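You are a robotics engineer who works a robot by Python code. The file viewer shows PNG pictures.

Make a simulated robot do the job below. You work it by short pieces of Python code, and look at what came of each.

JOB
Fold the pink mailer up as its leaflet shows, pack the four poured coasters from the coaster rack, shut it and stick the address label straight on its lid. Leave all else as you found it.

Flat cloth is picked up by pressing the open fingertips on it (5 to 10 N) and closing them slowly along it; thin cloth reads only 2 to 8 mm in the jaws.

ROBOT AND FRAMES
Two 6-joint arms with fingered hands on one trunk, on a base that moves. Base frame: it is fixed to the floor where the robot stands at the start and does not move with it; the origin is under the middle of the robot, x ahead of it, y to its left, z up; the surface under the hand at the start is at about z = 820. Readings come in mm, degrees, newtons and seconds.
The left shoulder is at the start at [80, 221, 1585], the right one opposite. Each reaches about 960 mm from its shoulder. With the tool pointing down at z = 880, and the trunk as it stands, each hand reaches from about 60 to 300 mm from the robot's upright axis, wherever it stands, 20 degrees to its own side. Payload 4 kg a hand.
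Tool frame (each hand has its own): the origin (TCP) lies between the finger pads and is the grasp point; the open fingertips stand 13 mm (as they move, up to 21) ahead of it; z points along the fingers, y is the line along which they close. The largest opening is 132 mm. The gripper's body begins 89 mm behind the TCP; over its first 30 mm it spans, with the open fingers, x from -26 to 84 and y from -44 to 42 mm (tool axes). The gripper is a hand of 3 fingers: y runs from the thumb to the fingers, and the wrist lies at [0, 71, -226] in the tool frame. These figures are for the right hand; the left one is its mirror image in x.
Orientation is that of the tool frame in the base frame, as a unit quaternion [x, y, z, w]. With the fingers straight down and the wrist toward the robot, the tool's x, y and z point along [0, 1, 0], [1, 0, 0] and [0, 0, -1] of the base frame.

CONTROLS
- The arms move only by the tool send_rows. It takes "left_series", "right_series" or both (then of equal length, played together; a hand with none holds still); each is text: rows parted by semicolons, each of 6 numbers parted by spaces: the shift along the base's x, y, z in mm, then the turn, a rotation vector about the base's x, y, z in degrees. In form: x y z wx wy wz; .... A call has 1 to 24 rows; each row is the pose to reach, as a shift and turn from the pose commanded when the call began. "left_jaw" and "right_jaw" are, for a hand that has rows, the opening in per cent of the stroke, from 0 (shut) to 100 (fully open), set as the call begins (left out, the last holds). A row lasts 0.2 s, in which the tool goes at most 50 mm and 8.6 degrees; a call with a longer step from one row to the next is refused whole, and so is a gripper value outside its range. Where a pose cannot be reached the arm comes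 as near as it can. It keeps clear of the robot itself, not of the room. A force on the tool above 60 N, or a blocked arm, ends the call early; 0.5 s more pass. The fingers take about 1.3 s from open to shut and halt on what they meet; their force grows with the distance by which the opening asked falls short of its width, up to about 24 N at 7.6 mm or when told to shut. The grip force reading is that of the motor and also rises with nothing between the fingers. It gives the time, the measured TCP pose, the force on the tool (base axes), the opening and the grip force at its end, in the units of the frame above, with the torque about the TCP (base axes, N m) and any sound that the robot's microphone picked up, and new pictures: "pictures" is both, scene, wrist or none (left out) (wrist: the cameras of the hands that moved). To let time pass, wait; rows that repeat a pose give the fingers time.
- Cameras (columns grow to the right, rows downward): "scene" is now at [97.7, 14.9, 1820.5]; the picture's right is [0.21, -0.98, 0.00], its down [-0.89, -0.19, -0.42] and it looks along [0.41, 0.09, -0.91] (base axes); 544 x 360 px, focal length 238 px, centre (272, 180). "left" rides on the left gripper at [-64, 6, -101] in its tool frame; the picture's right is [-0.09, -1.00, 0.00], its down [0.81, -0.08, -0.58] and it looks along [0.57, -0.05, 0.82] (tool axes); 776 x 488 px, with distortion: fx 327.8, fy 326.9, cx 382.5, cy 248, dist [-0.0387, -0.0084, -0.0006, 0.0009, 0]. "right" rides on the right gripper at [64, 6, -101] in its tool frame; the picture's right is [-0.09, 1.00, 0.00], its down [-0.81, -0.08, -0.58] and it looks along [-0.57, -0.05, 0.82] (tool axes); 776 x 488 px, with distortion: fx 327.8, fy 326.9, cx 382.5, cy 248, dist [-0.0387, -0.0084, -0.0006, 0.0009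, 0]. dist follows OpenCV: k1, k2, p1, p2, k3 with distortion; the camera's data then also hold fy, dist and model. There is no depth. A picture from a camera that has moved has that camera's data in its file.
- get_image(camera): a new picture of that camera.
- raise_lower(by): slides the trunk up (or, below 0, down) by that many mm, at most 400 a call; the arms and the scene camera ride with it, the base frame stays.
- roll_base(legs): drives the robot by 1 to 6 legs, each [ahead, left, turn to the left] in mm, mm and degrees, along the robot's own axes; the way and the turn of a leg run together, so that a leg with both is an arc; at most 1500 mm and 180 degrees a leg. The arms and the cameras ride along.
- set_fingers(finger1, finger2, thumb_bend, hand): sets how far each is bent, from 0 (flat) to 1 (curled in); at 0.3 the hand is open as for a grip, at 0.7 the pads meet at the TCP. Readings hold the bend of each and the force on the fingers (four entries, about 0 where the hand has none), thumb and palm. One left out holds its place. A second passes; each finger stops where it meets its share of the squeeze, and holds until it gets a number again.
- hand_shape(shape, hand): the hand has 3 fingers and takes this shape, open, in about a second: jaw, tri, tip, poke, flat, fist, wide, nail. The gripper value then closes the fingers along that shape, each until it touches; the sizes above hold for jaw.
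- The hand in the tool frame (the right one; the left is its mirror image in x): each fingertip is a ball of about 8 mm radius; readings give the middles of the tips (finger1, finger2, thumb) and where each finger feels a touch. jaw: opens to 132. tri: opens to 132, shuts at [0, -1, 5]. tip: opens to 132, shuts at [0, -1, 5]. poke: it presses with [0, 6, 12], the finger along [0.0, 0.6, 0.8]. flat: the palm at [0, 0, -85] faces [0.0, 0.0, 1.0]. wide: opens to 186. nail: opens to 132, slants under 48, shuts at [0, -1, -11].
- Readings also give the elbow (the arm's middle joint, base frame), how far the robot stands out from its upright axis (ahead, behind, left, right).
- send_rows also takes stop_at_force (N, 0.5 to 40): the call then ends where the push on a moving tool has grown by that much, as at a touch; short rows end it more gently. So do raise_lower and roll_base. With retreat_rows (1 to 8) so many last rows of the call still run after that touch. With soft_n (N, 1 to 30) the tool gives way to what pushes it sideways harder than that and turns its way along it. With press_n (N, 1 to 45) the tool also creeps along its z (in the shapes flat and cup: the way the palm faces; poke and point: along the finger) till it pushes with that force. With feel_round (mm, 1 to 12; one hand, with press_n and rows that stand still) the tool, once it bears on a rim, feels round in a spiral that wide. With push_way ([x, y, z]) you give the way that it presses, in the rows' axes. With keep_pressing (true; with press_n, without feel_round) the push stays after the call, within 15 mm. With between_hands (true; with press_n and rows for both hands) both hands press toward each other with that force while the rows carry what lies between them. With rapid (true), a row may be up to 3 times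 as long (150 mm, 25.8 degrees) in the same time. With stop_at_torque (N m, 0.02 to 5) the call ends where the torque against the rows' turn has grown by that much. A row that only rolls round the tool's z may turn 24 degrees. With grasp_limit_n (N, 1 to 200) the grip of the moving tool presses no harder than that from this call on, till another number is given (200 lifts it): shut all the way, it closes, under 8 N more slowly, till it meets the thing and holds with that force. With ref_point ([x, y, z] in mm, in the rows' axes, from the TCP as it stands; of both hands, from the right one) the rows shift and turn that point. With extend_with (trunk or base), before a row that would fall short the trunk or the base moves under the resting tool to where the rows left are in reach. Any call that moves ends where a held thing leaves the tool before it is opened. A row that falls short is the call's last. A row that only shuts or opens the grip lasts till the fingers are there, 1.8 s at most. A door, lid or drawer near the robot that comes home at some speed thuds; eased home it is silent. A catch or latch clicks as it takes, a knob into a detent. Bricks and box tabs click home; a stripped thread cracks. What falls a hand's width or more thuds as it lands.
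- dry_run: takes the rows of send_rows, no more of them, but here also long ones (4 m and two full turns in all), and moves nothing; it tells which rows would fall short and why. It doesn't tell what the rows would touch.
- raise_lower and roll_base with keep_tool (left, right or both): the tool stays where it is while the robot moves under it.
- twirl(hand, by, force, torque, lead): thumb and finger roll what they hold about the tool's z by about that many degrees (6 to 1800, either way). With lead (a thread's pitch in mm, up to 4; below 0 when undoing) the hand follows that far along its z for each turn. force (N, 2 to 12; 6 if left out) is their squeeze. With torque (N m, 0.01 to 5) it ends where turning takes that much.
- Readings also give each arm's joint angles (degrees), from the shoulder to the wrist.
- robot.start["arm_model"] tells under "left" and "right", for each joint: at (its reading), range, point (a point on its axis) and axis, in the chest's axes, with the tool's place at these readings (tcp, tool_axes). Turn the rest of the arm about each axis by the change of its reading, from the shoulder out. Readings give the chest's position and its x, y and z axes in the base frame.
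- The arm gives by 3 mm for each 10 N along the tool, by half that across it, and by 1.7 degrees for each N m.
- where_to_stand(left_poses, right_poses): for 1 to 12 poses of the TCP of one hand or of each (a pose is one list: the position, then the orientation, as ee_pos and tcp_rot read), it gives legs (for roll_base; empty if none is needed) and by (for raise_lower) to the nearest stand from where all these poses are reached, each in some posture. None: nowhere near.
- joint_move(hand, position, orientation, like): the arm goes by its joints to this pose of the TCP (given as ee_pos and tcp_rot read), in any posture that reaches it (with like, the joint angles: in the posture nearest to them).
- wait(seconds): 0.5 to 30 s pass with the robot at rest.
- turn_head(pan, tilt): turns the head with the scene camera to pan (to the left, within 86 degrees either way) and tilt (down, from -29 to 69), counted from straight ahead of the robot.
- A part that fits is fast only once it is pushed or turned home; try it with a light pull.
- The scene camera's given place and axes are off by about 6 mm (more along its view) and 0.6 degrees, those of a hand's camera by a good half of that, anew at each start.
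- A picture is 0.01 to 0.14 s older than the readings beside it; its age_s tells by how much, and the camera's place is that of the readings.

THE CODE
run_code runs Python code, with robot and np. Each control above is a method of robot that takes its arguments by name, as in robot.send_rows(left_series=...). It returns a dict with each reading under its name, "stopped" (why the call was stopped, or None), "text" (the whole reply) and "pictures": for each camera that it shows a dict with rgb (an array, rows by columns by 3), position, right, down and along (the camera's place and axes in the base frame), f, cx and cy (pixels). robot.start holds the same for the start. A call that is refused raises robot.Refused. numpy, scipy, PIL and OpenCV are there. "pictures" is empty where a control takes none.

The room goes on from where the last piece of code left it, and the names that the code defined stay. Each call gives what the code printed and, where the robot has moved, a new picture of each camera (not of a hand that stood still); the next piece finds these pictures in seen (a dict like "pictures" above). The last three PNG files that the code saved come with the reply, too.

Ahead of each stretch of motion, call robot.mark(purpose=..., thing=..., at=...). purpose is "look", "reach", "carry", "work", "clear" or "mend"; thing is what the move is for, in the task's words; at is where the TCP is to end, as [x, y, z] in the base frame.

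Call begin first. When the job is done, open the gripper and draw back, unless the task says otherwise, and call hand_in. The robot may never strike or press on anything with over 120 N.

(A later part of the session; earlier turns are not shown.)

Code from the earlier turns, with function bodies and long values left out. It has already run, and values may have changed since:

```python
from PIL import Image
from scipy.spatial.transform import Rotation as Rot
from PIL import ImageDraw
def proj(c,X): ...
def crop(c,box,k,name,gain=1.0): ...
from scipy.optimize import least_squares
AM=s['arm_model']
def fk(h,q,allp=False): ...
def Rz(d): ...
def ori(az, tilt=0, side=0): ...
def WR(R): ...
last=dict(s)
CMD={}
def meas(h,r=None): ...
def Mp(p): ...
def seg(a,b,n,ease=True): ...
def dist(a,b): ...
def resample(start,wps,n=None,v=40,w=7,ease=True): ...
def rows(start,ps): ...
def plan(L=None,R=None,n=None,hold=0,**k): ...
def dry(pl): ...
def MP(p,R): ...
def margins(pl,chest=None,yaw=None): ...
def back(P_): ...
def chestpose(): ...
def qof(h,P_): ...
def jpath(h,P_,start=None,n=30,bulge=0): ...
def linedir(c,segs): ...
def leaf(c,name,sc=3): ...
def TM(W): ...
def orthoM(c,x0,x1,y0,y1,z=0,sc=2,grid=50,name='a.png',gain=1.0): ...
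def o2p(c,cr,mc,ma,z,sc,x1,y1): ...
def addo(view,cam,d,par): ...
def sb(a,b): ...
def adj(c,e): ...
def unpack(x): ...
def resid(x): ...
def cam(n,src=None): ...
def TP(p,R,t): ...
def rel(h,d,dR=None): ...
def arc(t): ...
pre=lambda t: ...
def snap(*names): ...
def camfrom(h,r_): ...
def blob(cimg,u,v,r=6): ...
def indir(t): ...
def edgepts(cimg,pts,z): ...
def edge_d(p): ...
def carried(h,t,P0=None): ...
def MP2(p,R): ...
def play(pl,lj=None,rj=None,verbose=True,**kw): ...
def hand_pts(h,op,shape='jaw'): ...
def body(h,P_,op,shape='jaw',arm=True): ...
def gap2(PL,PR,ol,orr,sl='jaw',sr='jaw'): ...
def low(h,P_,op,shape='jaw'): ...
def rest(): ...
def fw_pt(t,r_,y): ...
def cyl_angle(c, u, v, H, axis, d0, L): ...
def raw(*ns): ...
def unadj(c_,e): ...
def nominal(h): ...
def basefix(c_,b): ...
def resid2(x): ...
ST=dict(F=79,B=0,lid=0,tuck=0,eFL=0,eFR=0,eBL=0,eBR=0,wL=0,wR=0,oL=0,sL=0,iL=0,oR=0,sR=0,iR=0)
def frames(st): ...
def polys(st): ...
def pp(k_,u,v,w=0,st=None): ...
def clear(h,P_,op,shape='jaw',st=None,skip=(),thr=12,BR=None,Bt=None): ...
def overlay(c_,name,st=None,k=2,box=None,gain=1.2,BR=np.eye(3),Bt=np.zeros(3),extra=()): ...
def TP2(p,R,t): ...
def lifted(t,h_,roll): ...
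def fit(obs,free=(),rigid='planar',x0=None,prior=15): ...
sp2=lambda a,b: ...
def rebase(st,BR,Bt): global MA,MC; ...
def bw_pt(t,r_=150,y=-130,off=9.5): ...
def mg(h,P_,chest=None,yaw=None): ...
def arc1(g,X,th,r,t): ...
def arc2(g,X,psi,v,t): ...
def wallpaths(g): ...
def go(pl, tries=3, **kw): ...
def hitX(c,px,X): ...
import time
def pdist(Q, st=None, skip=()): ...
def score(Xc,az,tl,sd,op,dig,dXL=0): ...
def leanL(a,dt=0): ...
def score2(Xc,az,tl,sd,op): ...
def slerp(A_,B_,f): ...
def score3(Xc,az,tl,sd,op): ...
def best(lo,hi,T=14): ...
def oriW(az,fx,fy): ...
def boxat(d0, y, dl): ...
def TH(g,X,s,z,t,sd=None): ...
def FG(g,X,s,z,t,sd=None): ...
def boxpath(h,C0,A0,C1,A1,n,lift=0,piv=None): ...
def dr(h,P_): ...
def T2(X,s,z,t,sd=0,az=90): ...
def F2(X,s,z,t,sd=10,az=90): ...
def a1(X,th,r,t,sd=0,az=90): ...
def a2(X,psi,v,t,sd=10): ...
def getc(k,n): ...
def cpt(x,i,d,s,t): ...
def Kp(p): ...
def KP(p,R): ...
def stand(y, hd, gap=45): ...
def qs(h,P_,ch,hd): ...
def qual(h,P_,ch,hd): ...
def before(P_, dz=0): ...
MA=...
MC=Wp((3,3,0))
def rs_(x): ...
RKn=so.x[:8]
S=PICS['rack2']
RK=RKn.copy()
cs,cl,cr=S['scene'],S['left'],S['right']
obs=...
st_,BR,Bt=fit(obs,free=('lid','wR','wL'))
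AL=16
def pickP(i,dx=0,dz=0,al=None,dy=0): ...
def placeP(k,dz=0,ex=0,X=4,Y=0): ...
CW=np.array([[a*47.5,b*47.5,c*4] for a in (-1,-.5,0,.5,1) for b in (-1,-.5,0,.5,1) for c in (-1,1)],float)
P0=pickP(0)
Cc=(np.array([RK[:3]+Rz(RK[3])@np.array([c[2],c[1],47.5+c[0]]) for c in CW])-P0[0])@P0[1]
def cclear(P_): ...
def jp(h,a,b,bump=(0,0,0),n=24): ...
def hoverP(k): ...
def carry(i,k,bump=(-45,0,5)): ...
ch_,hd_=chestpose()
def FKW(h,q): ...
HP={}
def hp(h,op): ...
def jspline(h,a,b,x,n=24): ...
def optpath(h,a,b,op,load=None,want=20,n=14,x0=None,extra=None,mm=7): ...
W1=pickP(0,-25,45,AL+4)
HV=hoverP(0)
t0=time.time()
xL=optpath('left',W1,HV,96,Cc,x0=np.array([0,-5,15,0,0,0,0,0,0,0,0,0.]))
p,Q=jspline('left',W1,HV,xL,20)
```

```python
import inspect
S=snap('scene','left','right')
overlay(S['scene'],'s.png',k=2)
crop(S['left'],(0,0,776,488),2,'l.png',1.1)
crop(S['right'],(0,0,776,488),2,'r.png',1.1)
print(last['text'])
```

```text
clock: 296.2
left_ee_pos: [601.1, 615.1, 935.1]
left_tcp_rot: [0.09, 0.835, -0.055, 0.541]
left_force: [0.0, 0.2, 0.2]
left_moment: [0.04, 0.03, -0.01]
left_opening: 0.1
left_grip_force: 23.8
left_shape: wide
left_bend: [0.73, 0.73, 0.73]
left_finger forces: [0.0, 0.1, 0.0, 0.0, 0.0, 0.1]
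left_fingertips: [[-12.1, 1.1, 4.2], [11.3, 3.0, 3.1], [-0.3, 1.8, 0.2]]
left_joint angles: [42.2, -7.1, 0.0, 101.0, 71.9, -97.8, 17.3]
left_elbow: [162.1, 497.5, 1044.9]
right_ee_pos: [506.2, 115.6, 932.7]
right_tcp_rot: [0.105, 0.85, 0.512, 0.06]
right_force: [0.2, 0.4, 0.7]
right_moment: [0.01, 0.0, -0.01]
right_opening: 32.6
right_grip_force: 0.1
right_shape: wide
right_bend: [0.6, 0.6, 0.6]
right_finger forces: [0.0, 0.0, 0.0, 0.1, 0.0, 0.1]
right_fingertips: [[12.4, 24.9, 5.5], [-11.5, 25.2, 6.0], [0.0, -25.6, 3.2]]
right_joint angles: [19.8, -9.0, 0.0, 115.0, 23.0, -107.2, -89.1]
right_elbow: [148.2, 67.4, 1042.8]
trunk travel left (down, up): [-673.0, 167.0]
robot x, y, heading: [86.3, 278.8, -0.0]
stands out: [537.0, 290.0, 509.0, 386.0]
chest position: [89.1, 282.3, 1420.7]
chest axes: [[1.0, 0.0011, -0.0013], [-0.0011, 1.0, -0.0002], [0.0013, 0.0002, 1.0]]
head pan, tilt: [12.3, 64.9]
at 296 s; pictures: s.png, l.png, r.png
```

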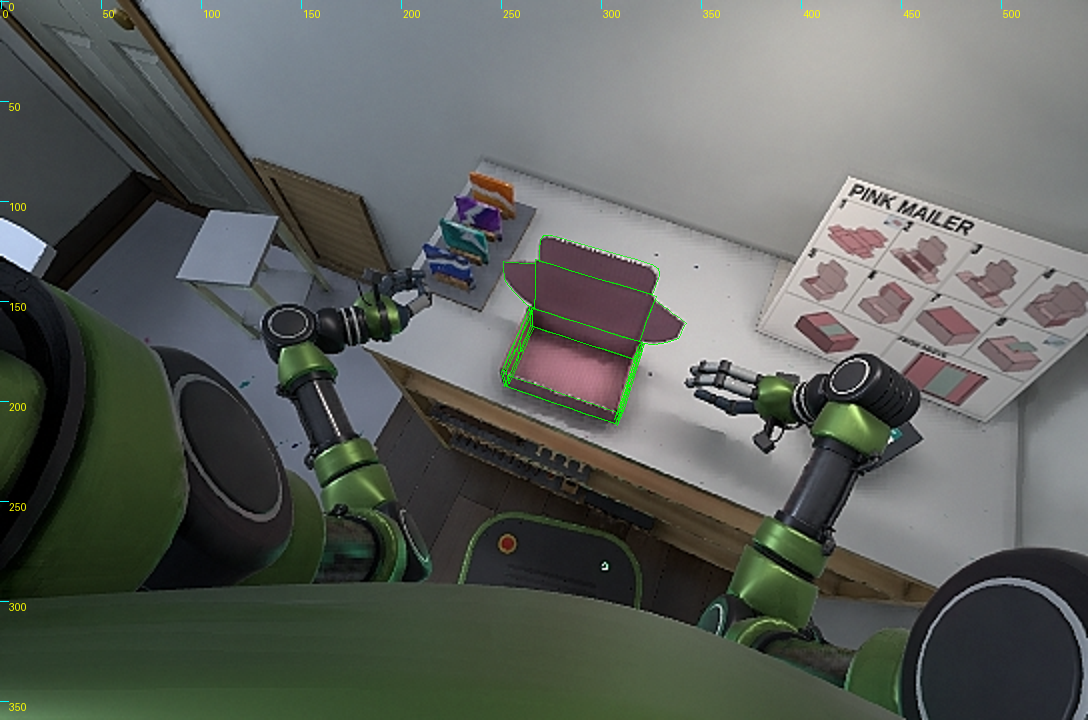

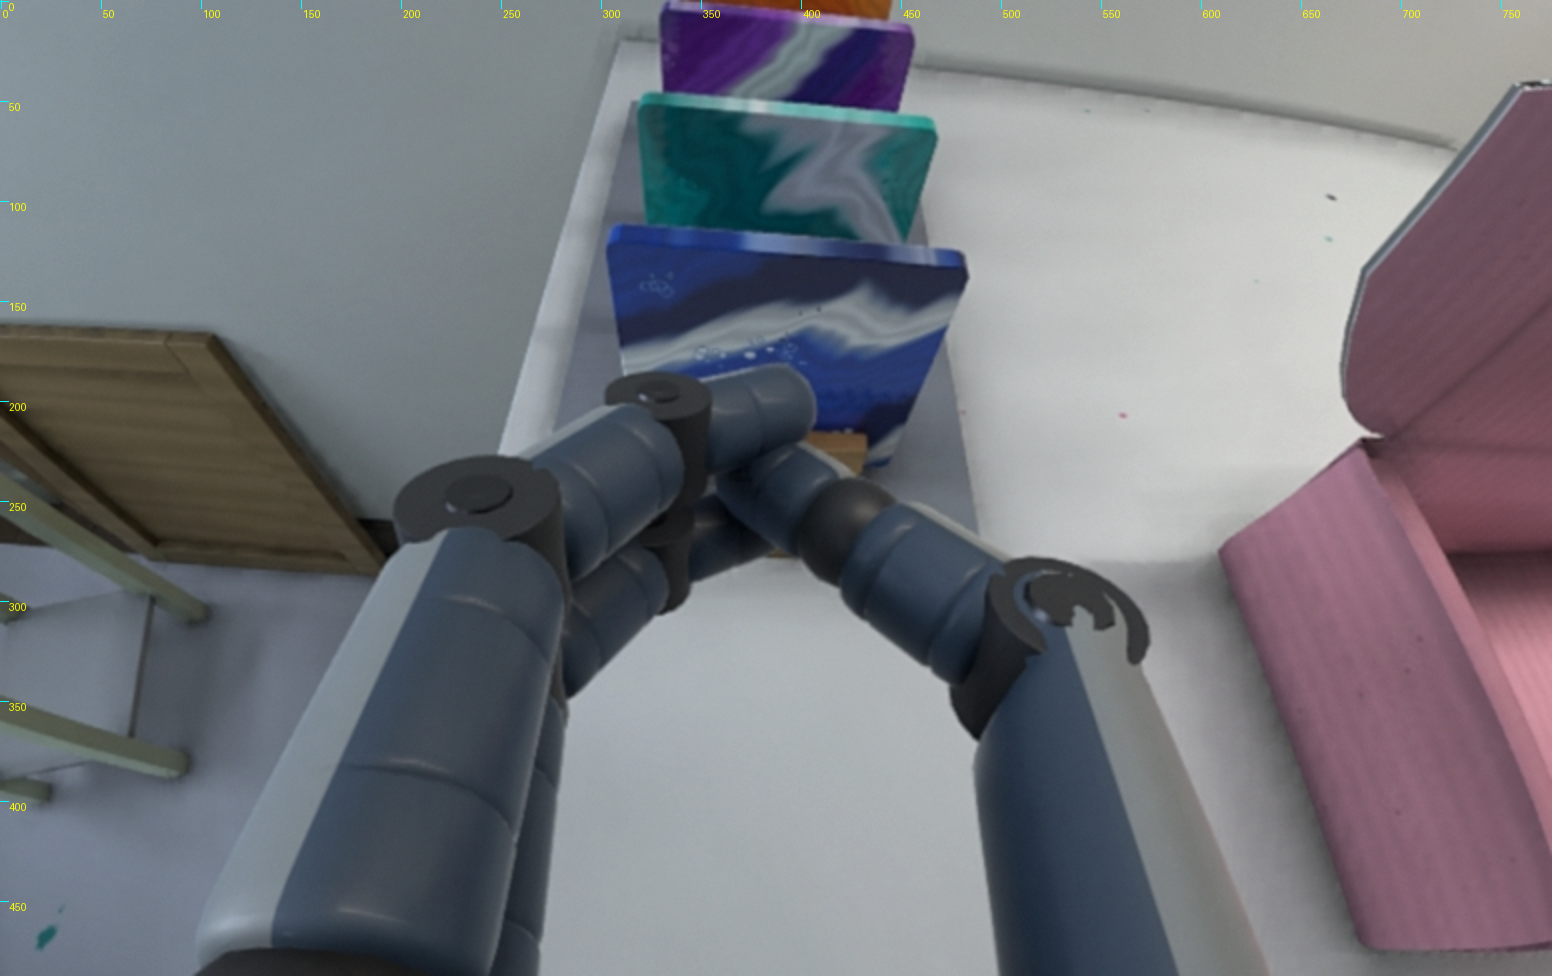

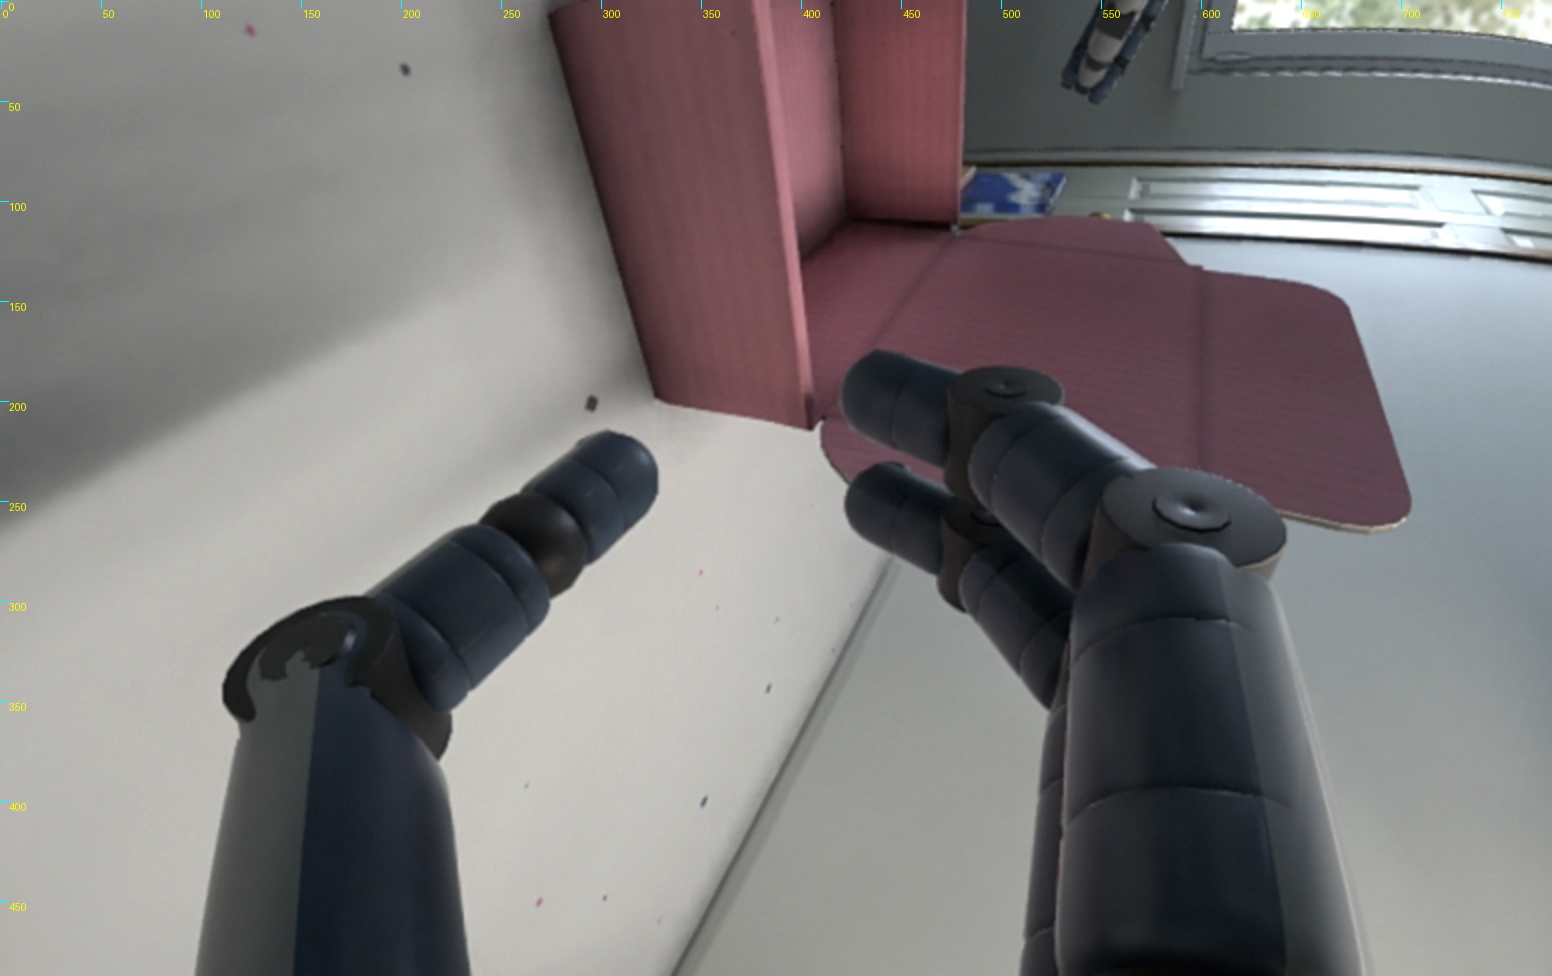

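```python
print(RK,Cc.shape,Cc.min(0),Cc.max(0))
print(pickP(0)[0],CMD['left'][0], pickP(0)[1], CMD['left'][1])
```

```text
[675.6 594.2 830.8 -10.4  65.3  94.6  94.7   8. ] (50, 3) [-46.9 -47.5 -12. ] [46.6 47.5 21.9]
[670.9 595.1 879.6] [601.1 615.1 935.1] [[-0.3  0.2  0.9]
 [ 0.   1.  -0.2]
 [-1.   0.  -0.3]] [[-0.4  0.2  0.9]
 [ 0.1  1.  -0.2]
 [-0.9  0.  -0.4]]
at 296 s; pictures: none, as the robot has not moved
```

```python
P0=pickP(0)
pl=plan(L=[pickP(0,-38,24,AL+3),pickP(0,-16,6),P0],n=11,hold=1)
margins(pl)
robot.mark(purpose='reach',thing='blue coaster',at=P0[0].tolist())
r=play(pl,lj=62,pictures='wrist')
c=cam('left',r['pictures'])
def drawco(c,name,idx=(0,1),box=(150,0,650,400),k=3):
    im=Image.fromarray(np.clip(c['rgb']*1.2,0,255).astype(np.uint8)).crop(box);im=im.resize((im.width*k,im.height*k),Image.BICUBIC);d=ImageDraw.Draw(im,'RGBA')
    for i in idx:
        for dd in(-1,1):
            pg=np.array([cpt(RK,i,dd,s,t) for s,t in((-1,0),(1,0),(1,1),(-1,1))])
            pts=np.concatenate([a+(b-a)*np.linspace(0,1,8)[:,None] for a,b in zip(pg,np.roll(pg,-1,0))]);uv=(proj(c,pts)-box[:2]+.5)*k
            d.line([tuple(u) for u in uv],fill=(0,255,0,150))
    for u in range(-(-box[0]//20)*20,box[2],20): d.line([((u-box[0]+.5)*k,0),((u-box[0]+.5)*k,8)],fill=(0,255,255));d.text(((u-box[0]+.5)*k+2,8),str(u),fill=(255,255,0))
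    for v in range(-(-box[1]//20)*20,box[3],20): d.line([(0,(v-box[1]+.5)*k),(8,(v-box[1]+.5)*k)],fill=(0,255,255));d.text((9,(v-box[1]+.5)*k),str(v),fill=(255,255,0))
    im.save(name)
drawco(c,'a.png',box=(100,0,680,400),k=2)
p,R=meas('left');print([Kp(p+R@np.array(t)) for t in last['left_fingertips']])
```

```text
left [18, 20, 21, 23, 25, 27, 28, 29, 30, 31, 32, 32]
t 299.5 stopped: None
  left W [671.4 597.3 879.7] M [101.2 290.4  57.4] err [0.5 2.2 0.1] 0.2deg F [ 0.4  0.9 -0.2] open 115.4 grip 0.0 [0.0, 0.0, 0.1, 0.0, 0.0, 0.1]
     tipsM [array([112.1, 355.1,  68.2]), array([105.5, 355.3,  44.2]), array([101.2, 222.7,  56.4])] q [ 34.  -0.   0.  79.  79. -83.   0.]
   ["left joints allow a turn about the tool's z of: [170.0, -120.0]"]
[array([ 3.3, 67.4, 59.6]), array([-3.3, 67.3, 35.7]), array([ -1.7, -65.3,  47.9])]
at 299 s; pictures: scene, left, a.png
```

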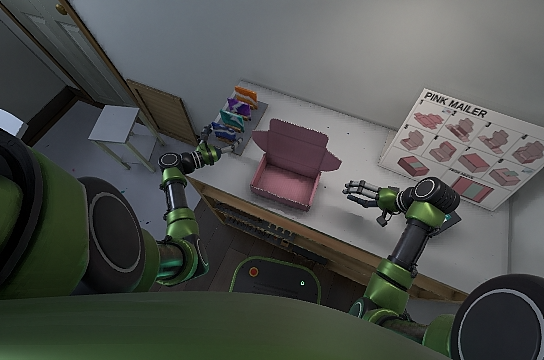

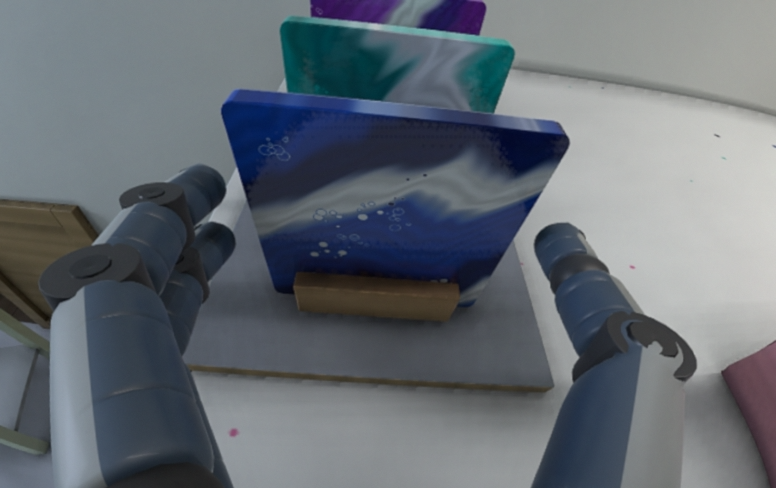

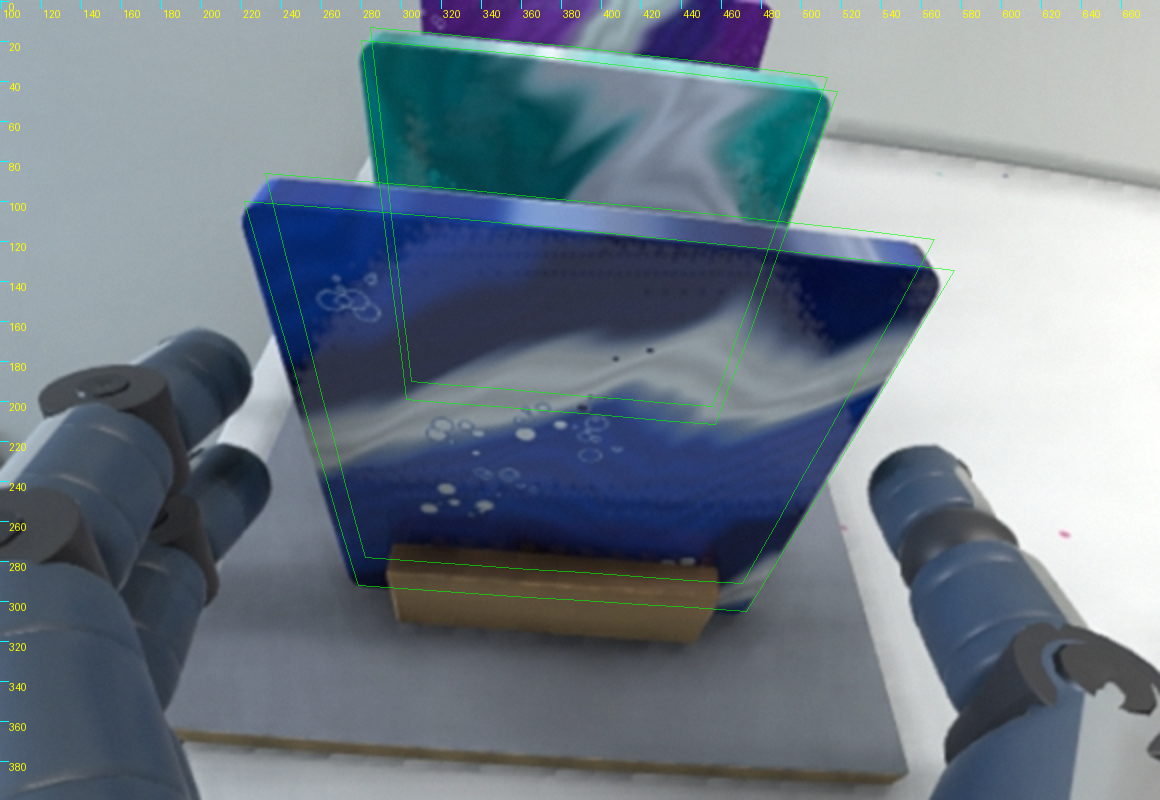

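```python
robot.mark(purpose='reach',thing='blue coaster',at=P0[0].tolist())
r=play({'left':[CMD['left']]},lj=0,grasp_limit_n=14,pictures='wrist')
p,R=meas('left');print([Kp(p+R@np.array(t)) for t in last['left_fingertips']]);print(r['text'])
drawco(cam('left',r['pictures']),'a.png',box=(100,0,680,400),k=2)
```

```text
t 301.1 stopped: None
  left W [671.3 597.3 879.6] M [101.1 290.4  57.3] err [0.4 2.2 0. ] 0.2deg F [-0.1 -0.2 -0.2] open 90.0 grip 14.5 [6.3, 6.7, 0.1, 0.0, 13.3, 0.0]
     tipsM [array([111.9, 341.7,  67.8]), array([105.3, 340.8,  45.1]), array([102.3, 234.8,  56.8])] q [ 34.  -0.   0.  79.  79. -83.   0.]
   ["left joints allow a turn about the tool's z of: [170.0, -120.0]"]
[array([ 3.7, 54. , 59.2]), array([-2.9, 52.8, 36.6]), array([ -1.1, -53.3,  48.2])]
clock: 301.1
left_ee_pos: [671.3, 597.3, 879.6]
left_tcp_rot: [0.074, 0.795, -0.055, 0.6]
left_force: [-0.1, -0.2, -0.2]
left_mean force: [0.05, -0.05, -0.12]
left_moment: [0.01, 0.0, -0.02]
left_opening: 90.0
left_grip_force: 14.5
left_shape: wide
left_bend: [0.44, 0.44, 0.42]
left_finger forces: [6.3, 6.7, 0.1, 0.0, 13.3, 0.0]
left_fingertips: [[-12.3, 51.8, 5.2], [11.3, 50.5, 5.1], [-0.6, -55.5, 3.8]]
left_touch: [[-12.0, 46.4, 4.8], [10.7, 46.0, 7.1], [0.2, -49.3, 4.4]]
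left_joint angles: [33.8, -0.1, 0.0, 78.9, 79.0, -83.3, 0.2]
left_elbow: [195.6, 522.2, 1047.3]
right_ee_pos: [506.1, 115.6, 932.2]
right_tcp_rot: [0.104, 0.85, 0.512, 0.059]
right_force: [0.2, 1.0, -0.5]
right_mean force: [-0.17, -0.12, -0.05]
right_moment: [-0.01, -0.01, -0.01]
right_opening: 32.6
right_grip_force: 0.0
right_shape: wide
right_bend: [0.6, 0.6, 0.6]
right_finger forces: [0.0, 0.0, 0.0, 0.0, 0.0, 0.0]
right_fingertips: [[12.4, 24.9, 5.5], [-11.5, 25.2, 6.0], [0.0, -25.6, 3.2]]
right_joint angles: [19.8, -9.1, 0.0, 114.9, 23.0, -107.1, -89.2]
right_elbow: [146.7, 68.1, 1045.0]
left joints allow a turn about the tool's z of: [170.0, -120.0]
trunk travel left (down, up): [-673.0, 167.0]
robot x, y, heading: [86.3, 278.8, -0.0]
stands out: [616.0, 290.0, 481.0, 386.0]
chest position: [89.3, 282.3, 1420.8]
chest axes: [[1.0, 0.0011, -0.0014], [-0.0011, 1.0, -0.0002], [0.0014, 0.0002, 1.0]]
head pan, tilt: [12.3, 64.9]
at 301 s; pictures: scene, left, a.png
```

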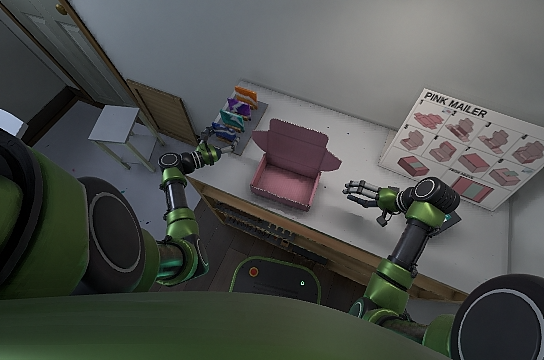

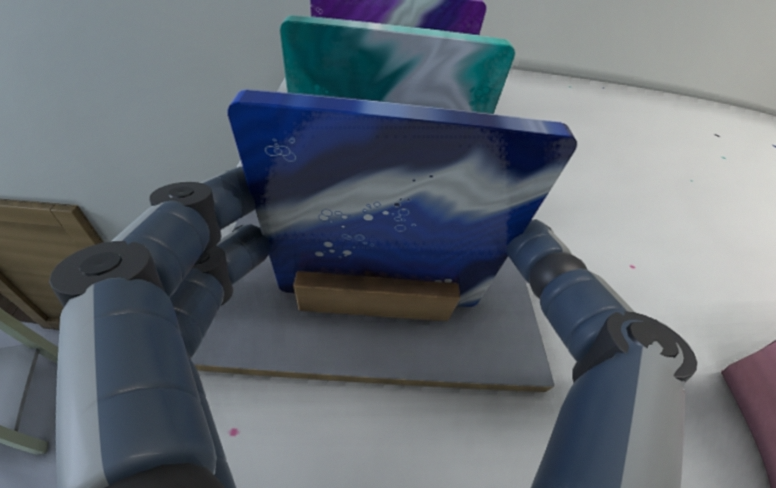

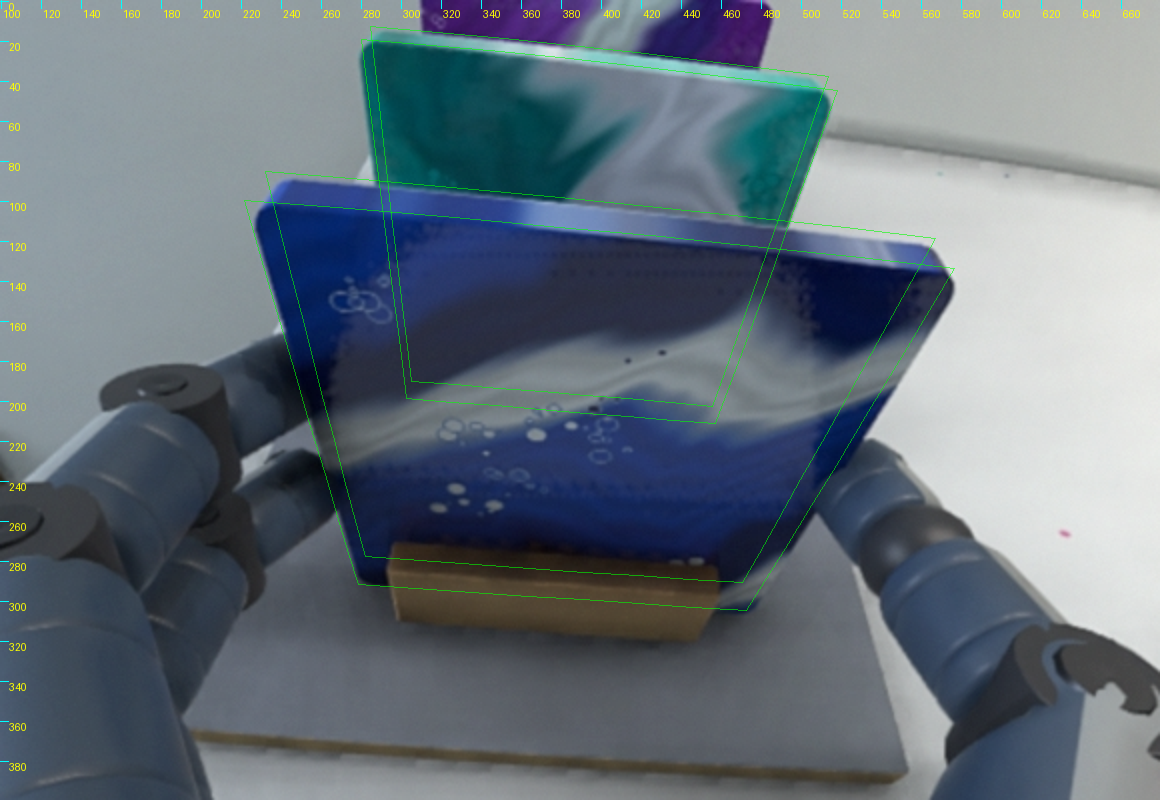

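```python
robot.mark(purpose='carry',thing='blue coaster',at=placeP(0)[0].tolist())
pl=plan(L=[pickP(0,0,27),pickP(0,-8,38,AL+1),W1],n=7)
r=play(pl,pictures='wrist')
print(r['left_touch'],r['left_fingertips'])
path=jspline('left',W1,HV,xL,16)[0]
print([ (round(dist(a,b)[0]),round(dist(a,b)[1],1)) for a,b in zip([W1]+path[:-1],path)])
print([cclear(p) for p in path])
```

```text
t 303.1 stopped: None
  left W [647.  601.8 922.7] M [ 76.4 291.5 100.4] err [ 0.6  2.2 -2.2] 0.3deg F [-0.2 -0.5 -1.8] open 89.1 grip 14.0 [6.8, 6.5, 0.0, 0.0, 13.5, 0.1]
     tipsM [array([ 87.7, 342.9, 110.1]), array([ 79.5, 341.9,  87.9]), array([ 77.9, 235.9,  99.7])] q [ 36.  -4.   0.  94.  75. -88.  13.]
   ["left joints allow a turn about the tool's z of: [190.0, -130.0]"]
[[-12.0, 45.4, 5.2], [11.9, 45.2, 6.9], [-0.5, -49.6, 4.1]] [[-12.3, 51.8, 5.2], [11.3, 50.5, 5.1], [-0.6, -55.5, 3.8]]
[(21, np.float64(11.3)), (21, np.float64(11.2)), (21, np.float64(11.2)), (21, np.float64(11.3)), (21, np.float64(11.5)), (20, np.float64(11.7)), (19, np.float64(11.8)), (18, np.float64(11.7)), (17, np.float64(11.6)), (16, np.float64(11.4)), (16, np.float64(11.1)), (17, np.float64(10.8)), (19, np.float64(10.7)), (21, np.float64(10.6)), (22, np.float64(10.6)), (22, np.float64(10.6))]
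[(58, 'wL'), (41, 'wL'), (41, 'wL'), (46, 'wL'), (40, 'wL'), (36, 'wL'), (31, 'oL'), (27, 'oL'), (19, 'wL'), (20, 'wL'), (20, 'wL'), (21, 'lid'), (21, 'lid'), (19, 'F'), (18, 'F'), (19, 'F')]
at 303 s; pictures: scene, left
```

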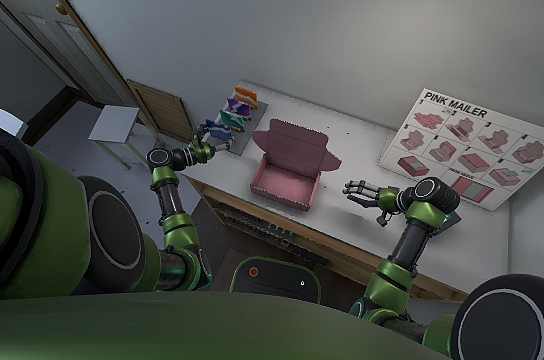

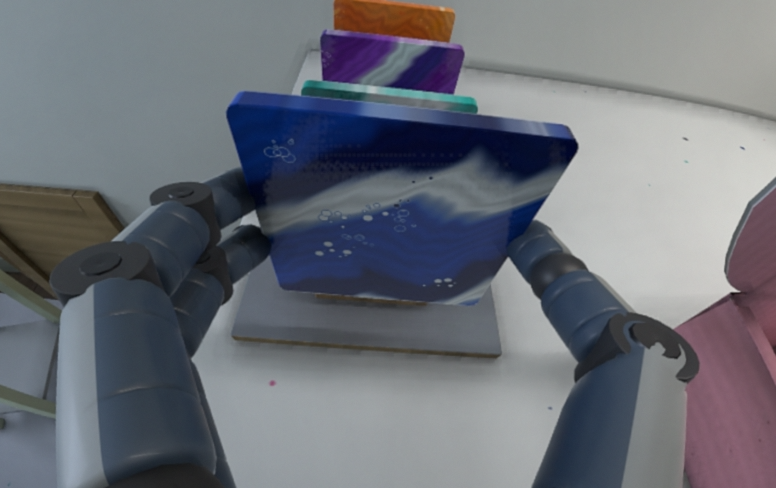

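```python
ARCH=jspline('left',W1,HV,xL,24)[0]
r=play({'left':ARCH},pictures='both')
print(r['left_touch'])
overlay(cam('left',r['pictures']),'a.png',k=2)
```

```text
t 308.4 stopped: None
  left W [524.1 332.2 921.9] M [-8.4  7.6 99.6] err [ 1.8 -0.6  0.7] 0.4deg F [ 0.6  0.1 -1.3] open 81.7 grip 14.2 [9.2, 5.1, 0.1, 0.0, 14.2, 0.1]
     tipsM [array([-16.8, -43.4,  89.3]), array([  4.8, -36.1, 101.2]), array([-6.8, 59.3, 97.4])] q [ -44.   -7.    0.  116.  -51. -106.  -59.]
   ["left joints allow a turn about the tool's z of: [110.0, -20.0]"]
[[-11.2, 45.2, 5.2], [10.6, 45.1, 15.4], [0.1, -49.3, 4.0]]
at 308 s; pictures: scene, left, a.png
```

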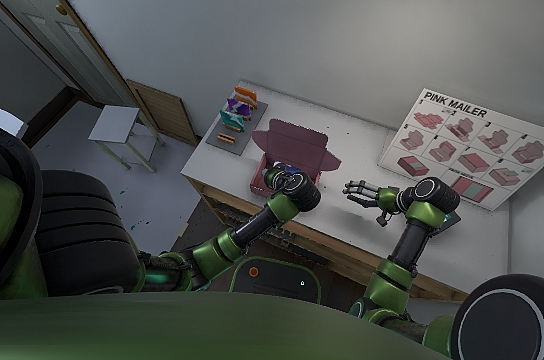

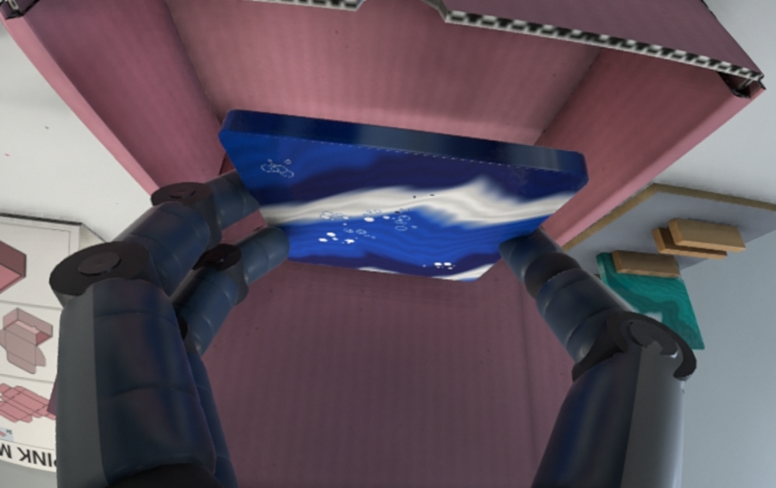

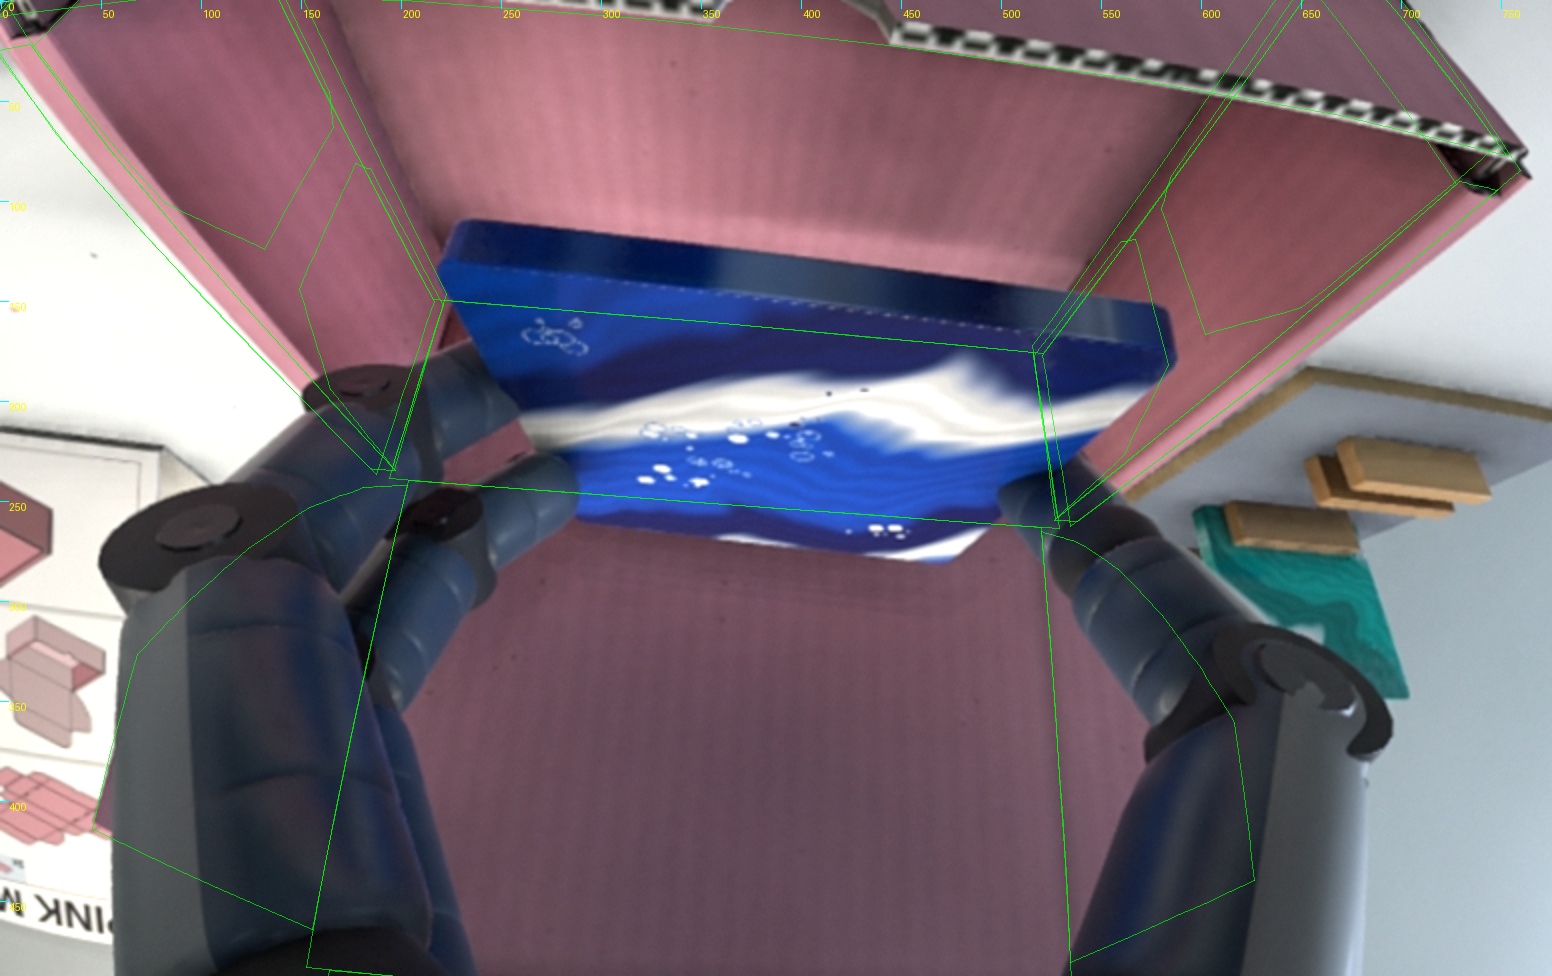

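```python
c=cam('left',r['pictures'])
crop(c,(200,90,610,300),4,'a.png',1.5)
def fitco(c,edges,x0=None):
    # edges: list of (px, name) name in near/far/fing/thumb (edges of the face toward the palm), 'near_b' lower edge of near side
    p,R=meas('left')
    def un(x): return x[:3],Rot.from_rotvec(np.radians(x[3:6])).as_matrix()
    h=47.4
    E={'near':([-h,-h,-4],[-h,h,-4]),'far':([h,-h,-4],[h,h,-4]),'fing':([-h,h,-4],[h,h,-4]),'thumb':([-h,-h,-4],[h,-h,-4]),'near_b':([-h,-h,4],[-h,h,4])}
    def rs(x):
        t,Q=un(x);o=[]
        for px,nm in edges:
            a,b=[p+R@(t+Q@np.array(e,float)) for e in E[nm]]
            uv=proj(c,a+(b-a)*np.linspace(-.05,1.05,200)[:,None]);i=np.argmin(np.linalg.norm(uv-px,axis=1));i=min(i,198);d=uv[i+1]-uv[i];d/=np.linalg.norm(d)
            o.append(d[0]*(px[1]-uv[i][1])-d[1]*(px[0]-uv[i][0]))
        return np.r_[o,(x[:3]-[0,-1.6,4.5])/6,x[5]/4,x[3]/6]
    so=least_squares(rs,np.array([0,-1.6,4.5,0,-30,0.]) if x0 is None else x0,diff_step=1e-3,x_scale=1)
    print(so.x,so.fun.round(1));return un(so.x)
print(r['left_fingertips'],r['left_touch'])
print('initial coaster axes in tool', P0[1].T@Rz(RK[3]))
```

```text
[[-12.5, 51.0, 4.4], [12.2, 43.8, 4.9], [0.3, -51.7, 3.0]] [[-11.2, 45.2, 5.2], [10.6, 45.1, 15.4], [0.1, -49.3, 4.0]]
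initial coaster axes in tool [[-0.3  0.  -1. ]
 [ 0.   1.   0. ]
 [ 1.  -0.  -0.3]]
at 308 s; pictures: a.png
```

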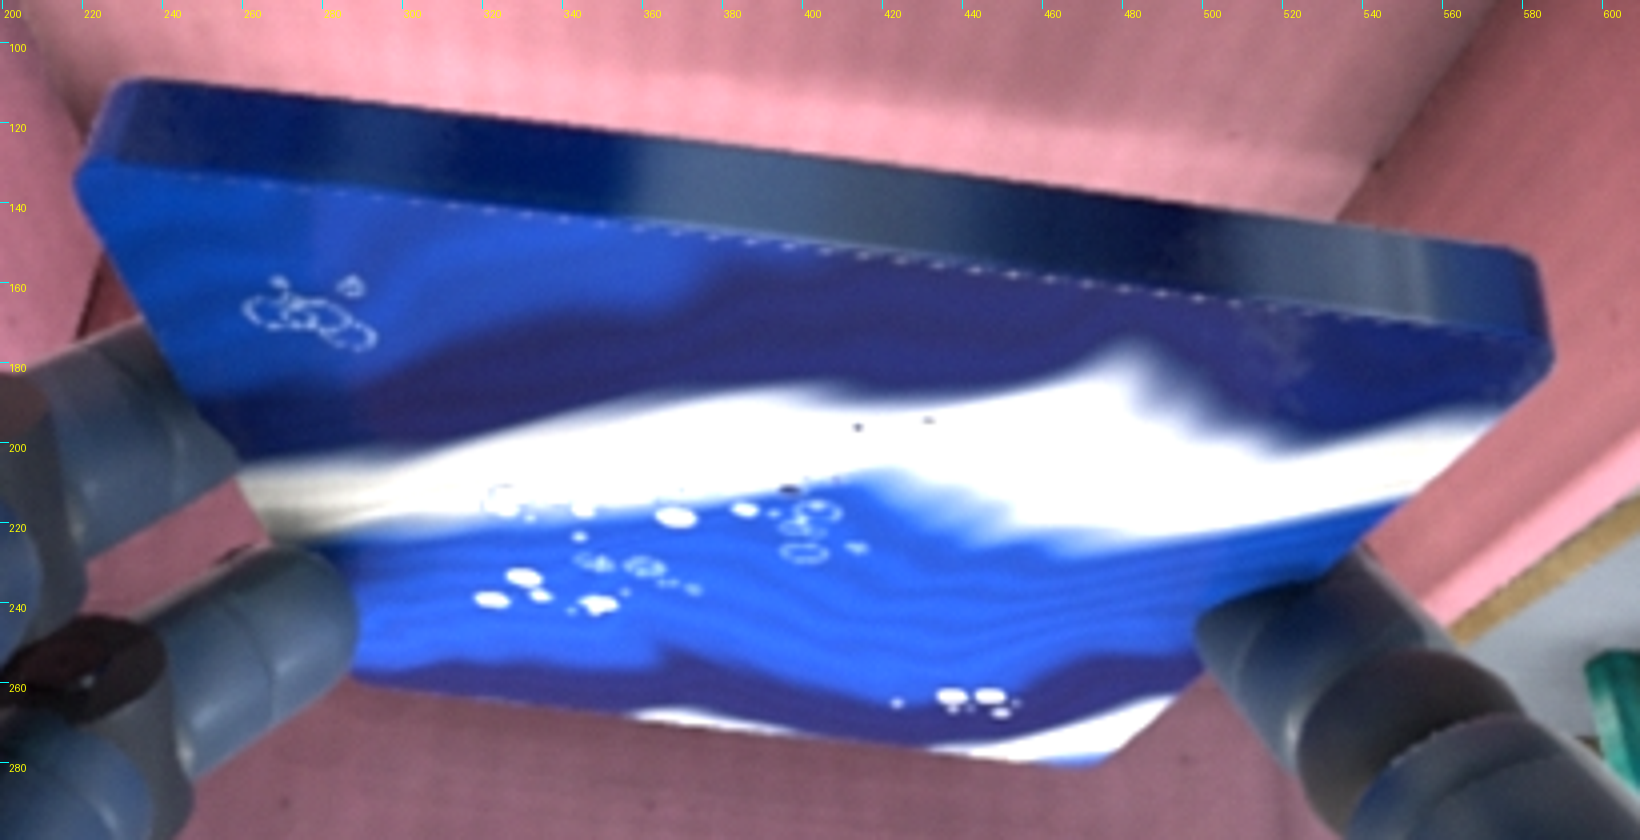

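```python
f=lambda x,y:np.array([200+x/4-.5,90+y/4-.5])
ed=[(f(200,177),'near'),(f(790,246),'near'),(f(1430,328),'near'),(f(200,82),'near_b'),(f(800,148),'near_b'),(f(1400,231),'near_b'),(f(400,688),'far'),(f(1020,763),'far'),(f(100,235),'fing'),(f(255,515),'fing'),(f(1510,412),'thumb'),(f(1400,510),'thumb'),(f(1150,720),'thumb')]
t_,Q_=fitco(c,ed)
p,R=meas('left')
cor=np.array([[a*47.4,b*47.4,w*4] for a in(-1,1) for b in(-1,1) for w in(-1,1)])
print(np.array([Mp(p+R@(t_+Q_@x)) for x in cor]))
print('centre',Mp(p+R@t_),'normal',Rz(-MA)@R@Q_[:,2])
```

```text
[ -3.5  -0.6   7.1   2.5 -32.7   0.4] [ 0.6  0.7  1.  -1.3 -0.1 -0.9  1.  -0.3 -0.2  0.7  0.  -0.5  0.2 -0.6  0.2  0.4  0.1  0.4]
[[-55.4  54.9 100.3]
 [-55.8  55.3  92.3]
 [-54.6 -39.8  95.8]
 [-55.  -39.4  87.8]
 [ 39.3  55.9  95.7]
 [ 38.9  56.3  87.7]
 [ 40.1 -38.8  91.2]
 [ 39.7 -38.4  83.2]]
centre [-7.8  8.3 91.7] normal [-0.  0. -1.]
at 308 s; pictures: none, as the robot has not moved
```

```python
for ex in (8,10,12,14):
    for dz in (60,40,20,5):
        P_=placeP(0,dz,ex,X=4 if dz<50 else -2)
        W=np.array([Mp(P_[0]+P_[1]@(t_+Q_@x)) for x in cor])
        print(ex,dz,mg('left',P_),clear('left',P_,95,'wide',thr=16),W.min(0),W.max(0))
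print(clear('left',placeP(0,5,12),112,'wide',thr=20))
```

```text
8 60 8 {} [-51.6 -47.2  50.1] [43.4 48.4 76.4]
8 40 11 {} [-45.6 -47.2  30.1] [49.4 48.4 56.4]
8 20 13 {'floor': (12, 'f_dist')} [-45.6 -47.2  10.1] [49.4 48.4 36.4]
8 5 15 {'floor': (-3, 'f_dist'), 'F': (13, 'cam')} [-45.6 -47.2  -4.9] [49.4 48.4 21.4]
10 60 9 {} [-51.6 -47.2  51.6] [43.6 48.4 74.7]
10 40 12 {} [-45.6 -47.2  31.6] [49.6 48.4 54.7]
10 20 14 {'floor': (11, 'f_dist')} [-45.6 -47.2  11.6] [49.6 48.4 34.7]
10 5 16 {'floor': (-4, 'f_dist'), 'F': (14, 'cam')} [-45.6 -47.2  -3.4] [49.6 48.4 19.7]
12 60 11 {} [-51.5 -47.2  53.2] [43.8 48.4 73. ]
12 40 13 {} [-45.5 -47.2  33.2] [49.8 48.4 53. ]
12 20 15 {'floor': (11, 'f_dist')} [-45.5 -47.2  13.2] [49.8 48.4 33. ]
12 5 17 {'floor': (-4, 'f_dist'), 'F': (14, 'f_prox')} [-45.5 -47.2  -1.8] [49.8 48.4 18. ]
14 60 12 {} [-51.4 -47.2  54.8] [44.  48.4 71.3]
14 40 14 {} [-45.4 -47.2  34.8] [50.  48.4 51.3]
14 20 17 {'floor': (11, 'f_dist')} [-45.4 -47.2  14.8] [50.  48.4 31.3]
14 5 18 {'floor': (-4, 'f_dist'), 'F': (11, 'f_prox')} [-45.4 -47.2  -0.2] [50.  48.4 16.3]
{'floor': (-4, 'f_dist'), 'F': (14, 'f_prox')}
at 308 s; pictures: none, as the robot has not moved
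```

```python
pl=plan(L=[placeP(0,50,13,X=1,Y=3),placeP(0,26,13,X=6),placeP(0,11,13,X=6)],n=8,hold=1)
r=play(pl,pictures='wrist')
p,R=meas('left');print(np.array([Mp(p+R@(t_+Q_@x)) for x in cor]));print(r['left_touch'],r.get('left_mean force'))
overlay(cam('left',r['pictures']),'a.png',k=2)
```

```text
t 310.5 stopped: None
  left W [536.9 324.9 844.7] M [ 5.3  2.1 22.4] err [1.8 1.9 0.5] 0.2deg F [-0.1  0.5  0. ] open 81.7 grip 14.3 [9.2, 5.2, 0.1, 0.0, 14.2, 0.1]
     tipsM [array([ -3.4, -48.9,  12.6]), array([ 18.5, -41.6,  24.1]), array([ 6.9, 53.8, 19.8])] q [-43.  -6.   0. 102. -48. -98. -50.]
   ["left joints allow a turn about the tool's z of: [100.0, -230.0]"]
[[-41.6  49.5  23.5]
 [-42.1  49.8  15.5]
 [-41.1 -45.2  19.7]
 [-41.6 -44.9  11.7]
 [ 53.   50.3  17.4]
 [ 52.5  50.6   9.4]
 [ 53.5 -44.4  13.5]
 [ 53.  -44.1   5.6]]
[[-11.3, 45.1, 5.2], [9.1, 45.1, 14.3], [0.5, -49.0, 4.1]] None
at 310 s; pictures: scene, left, a.png
```

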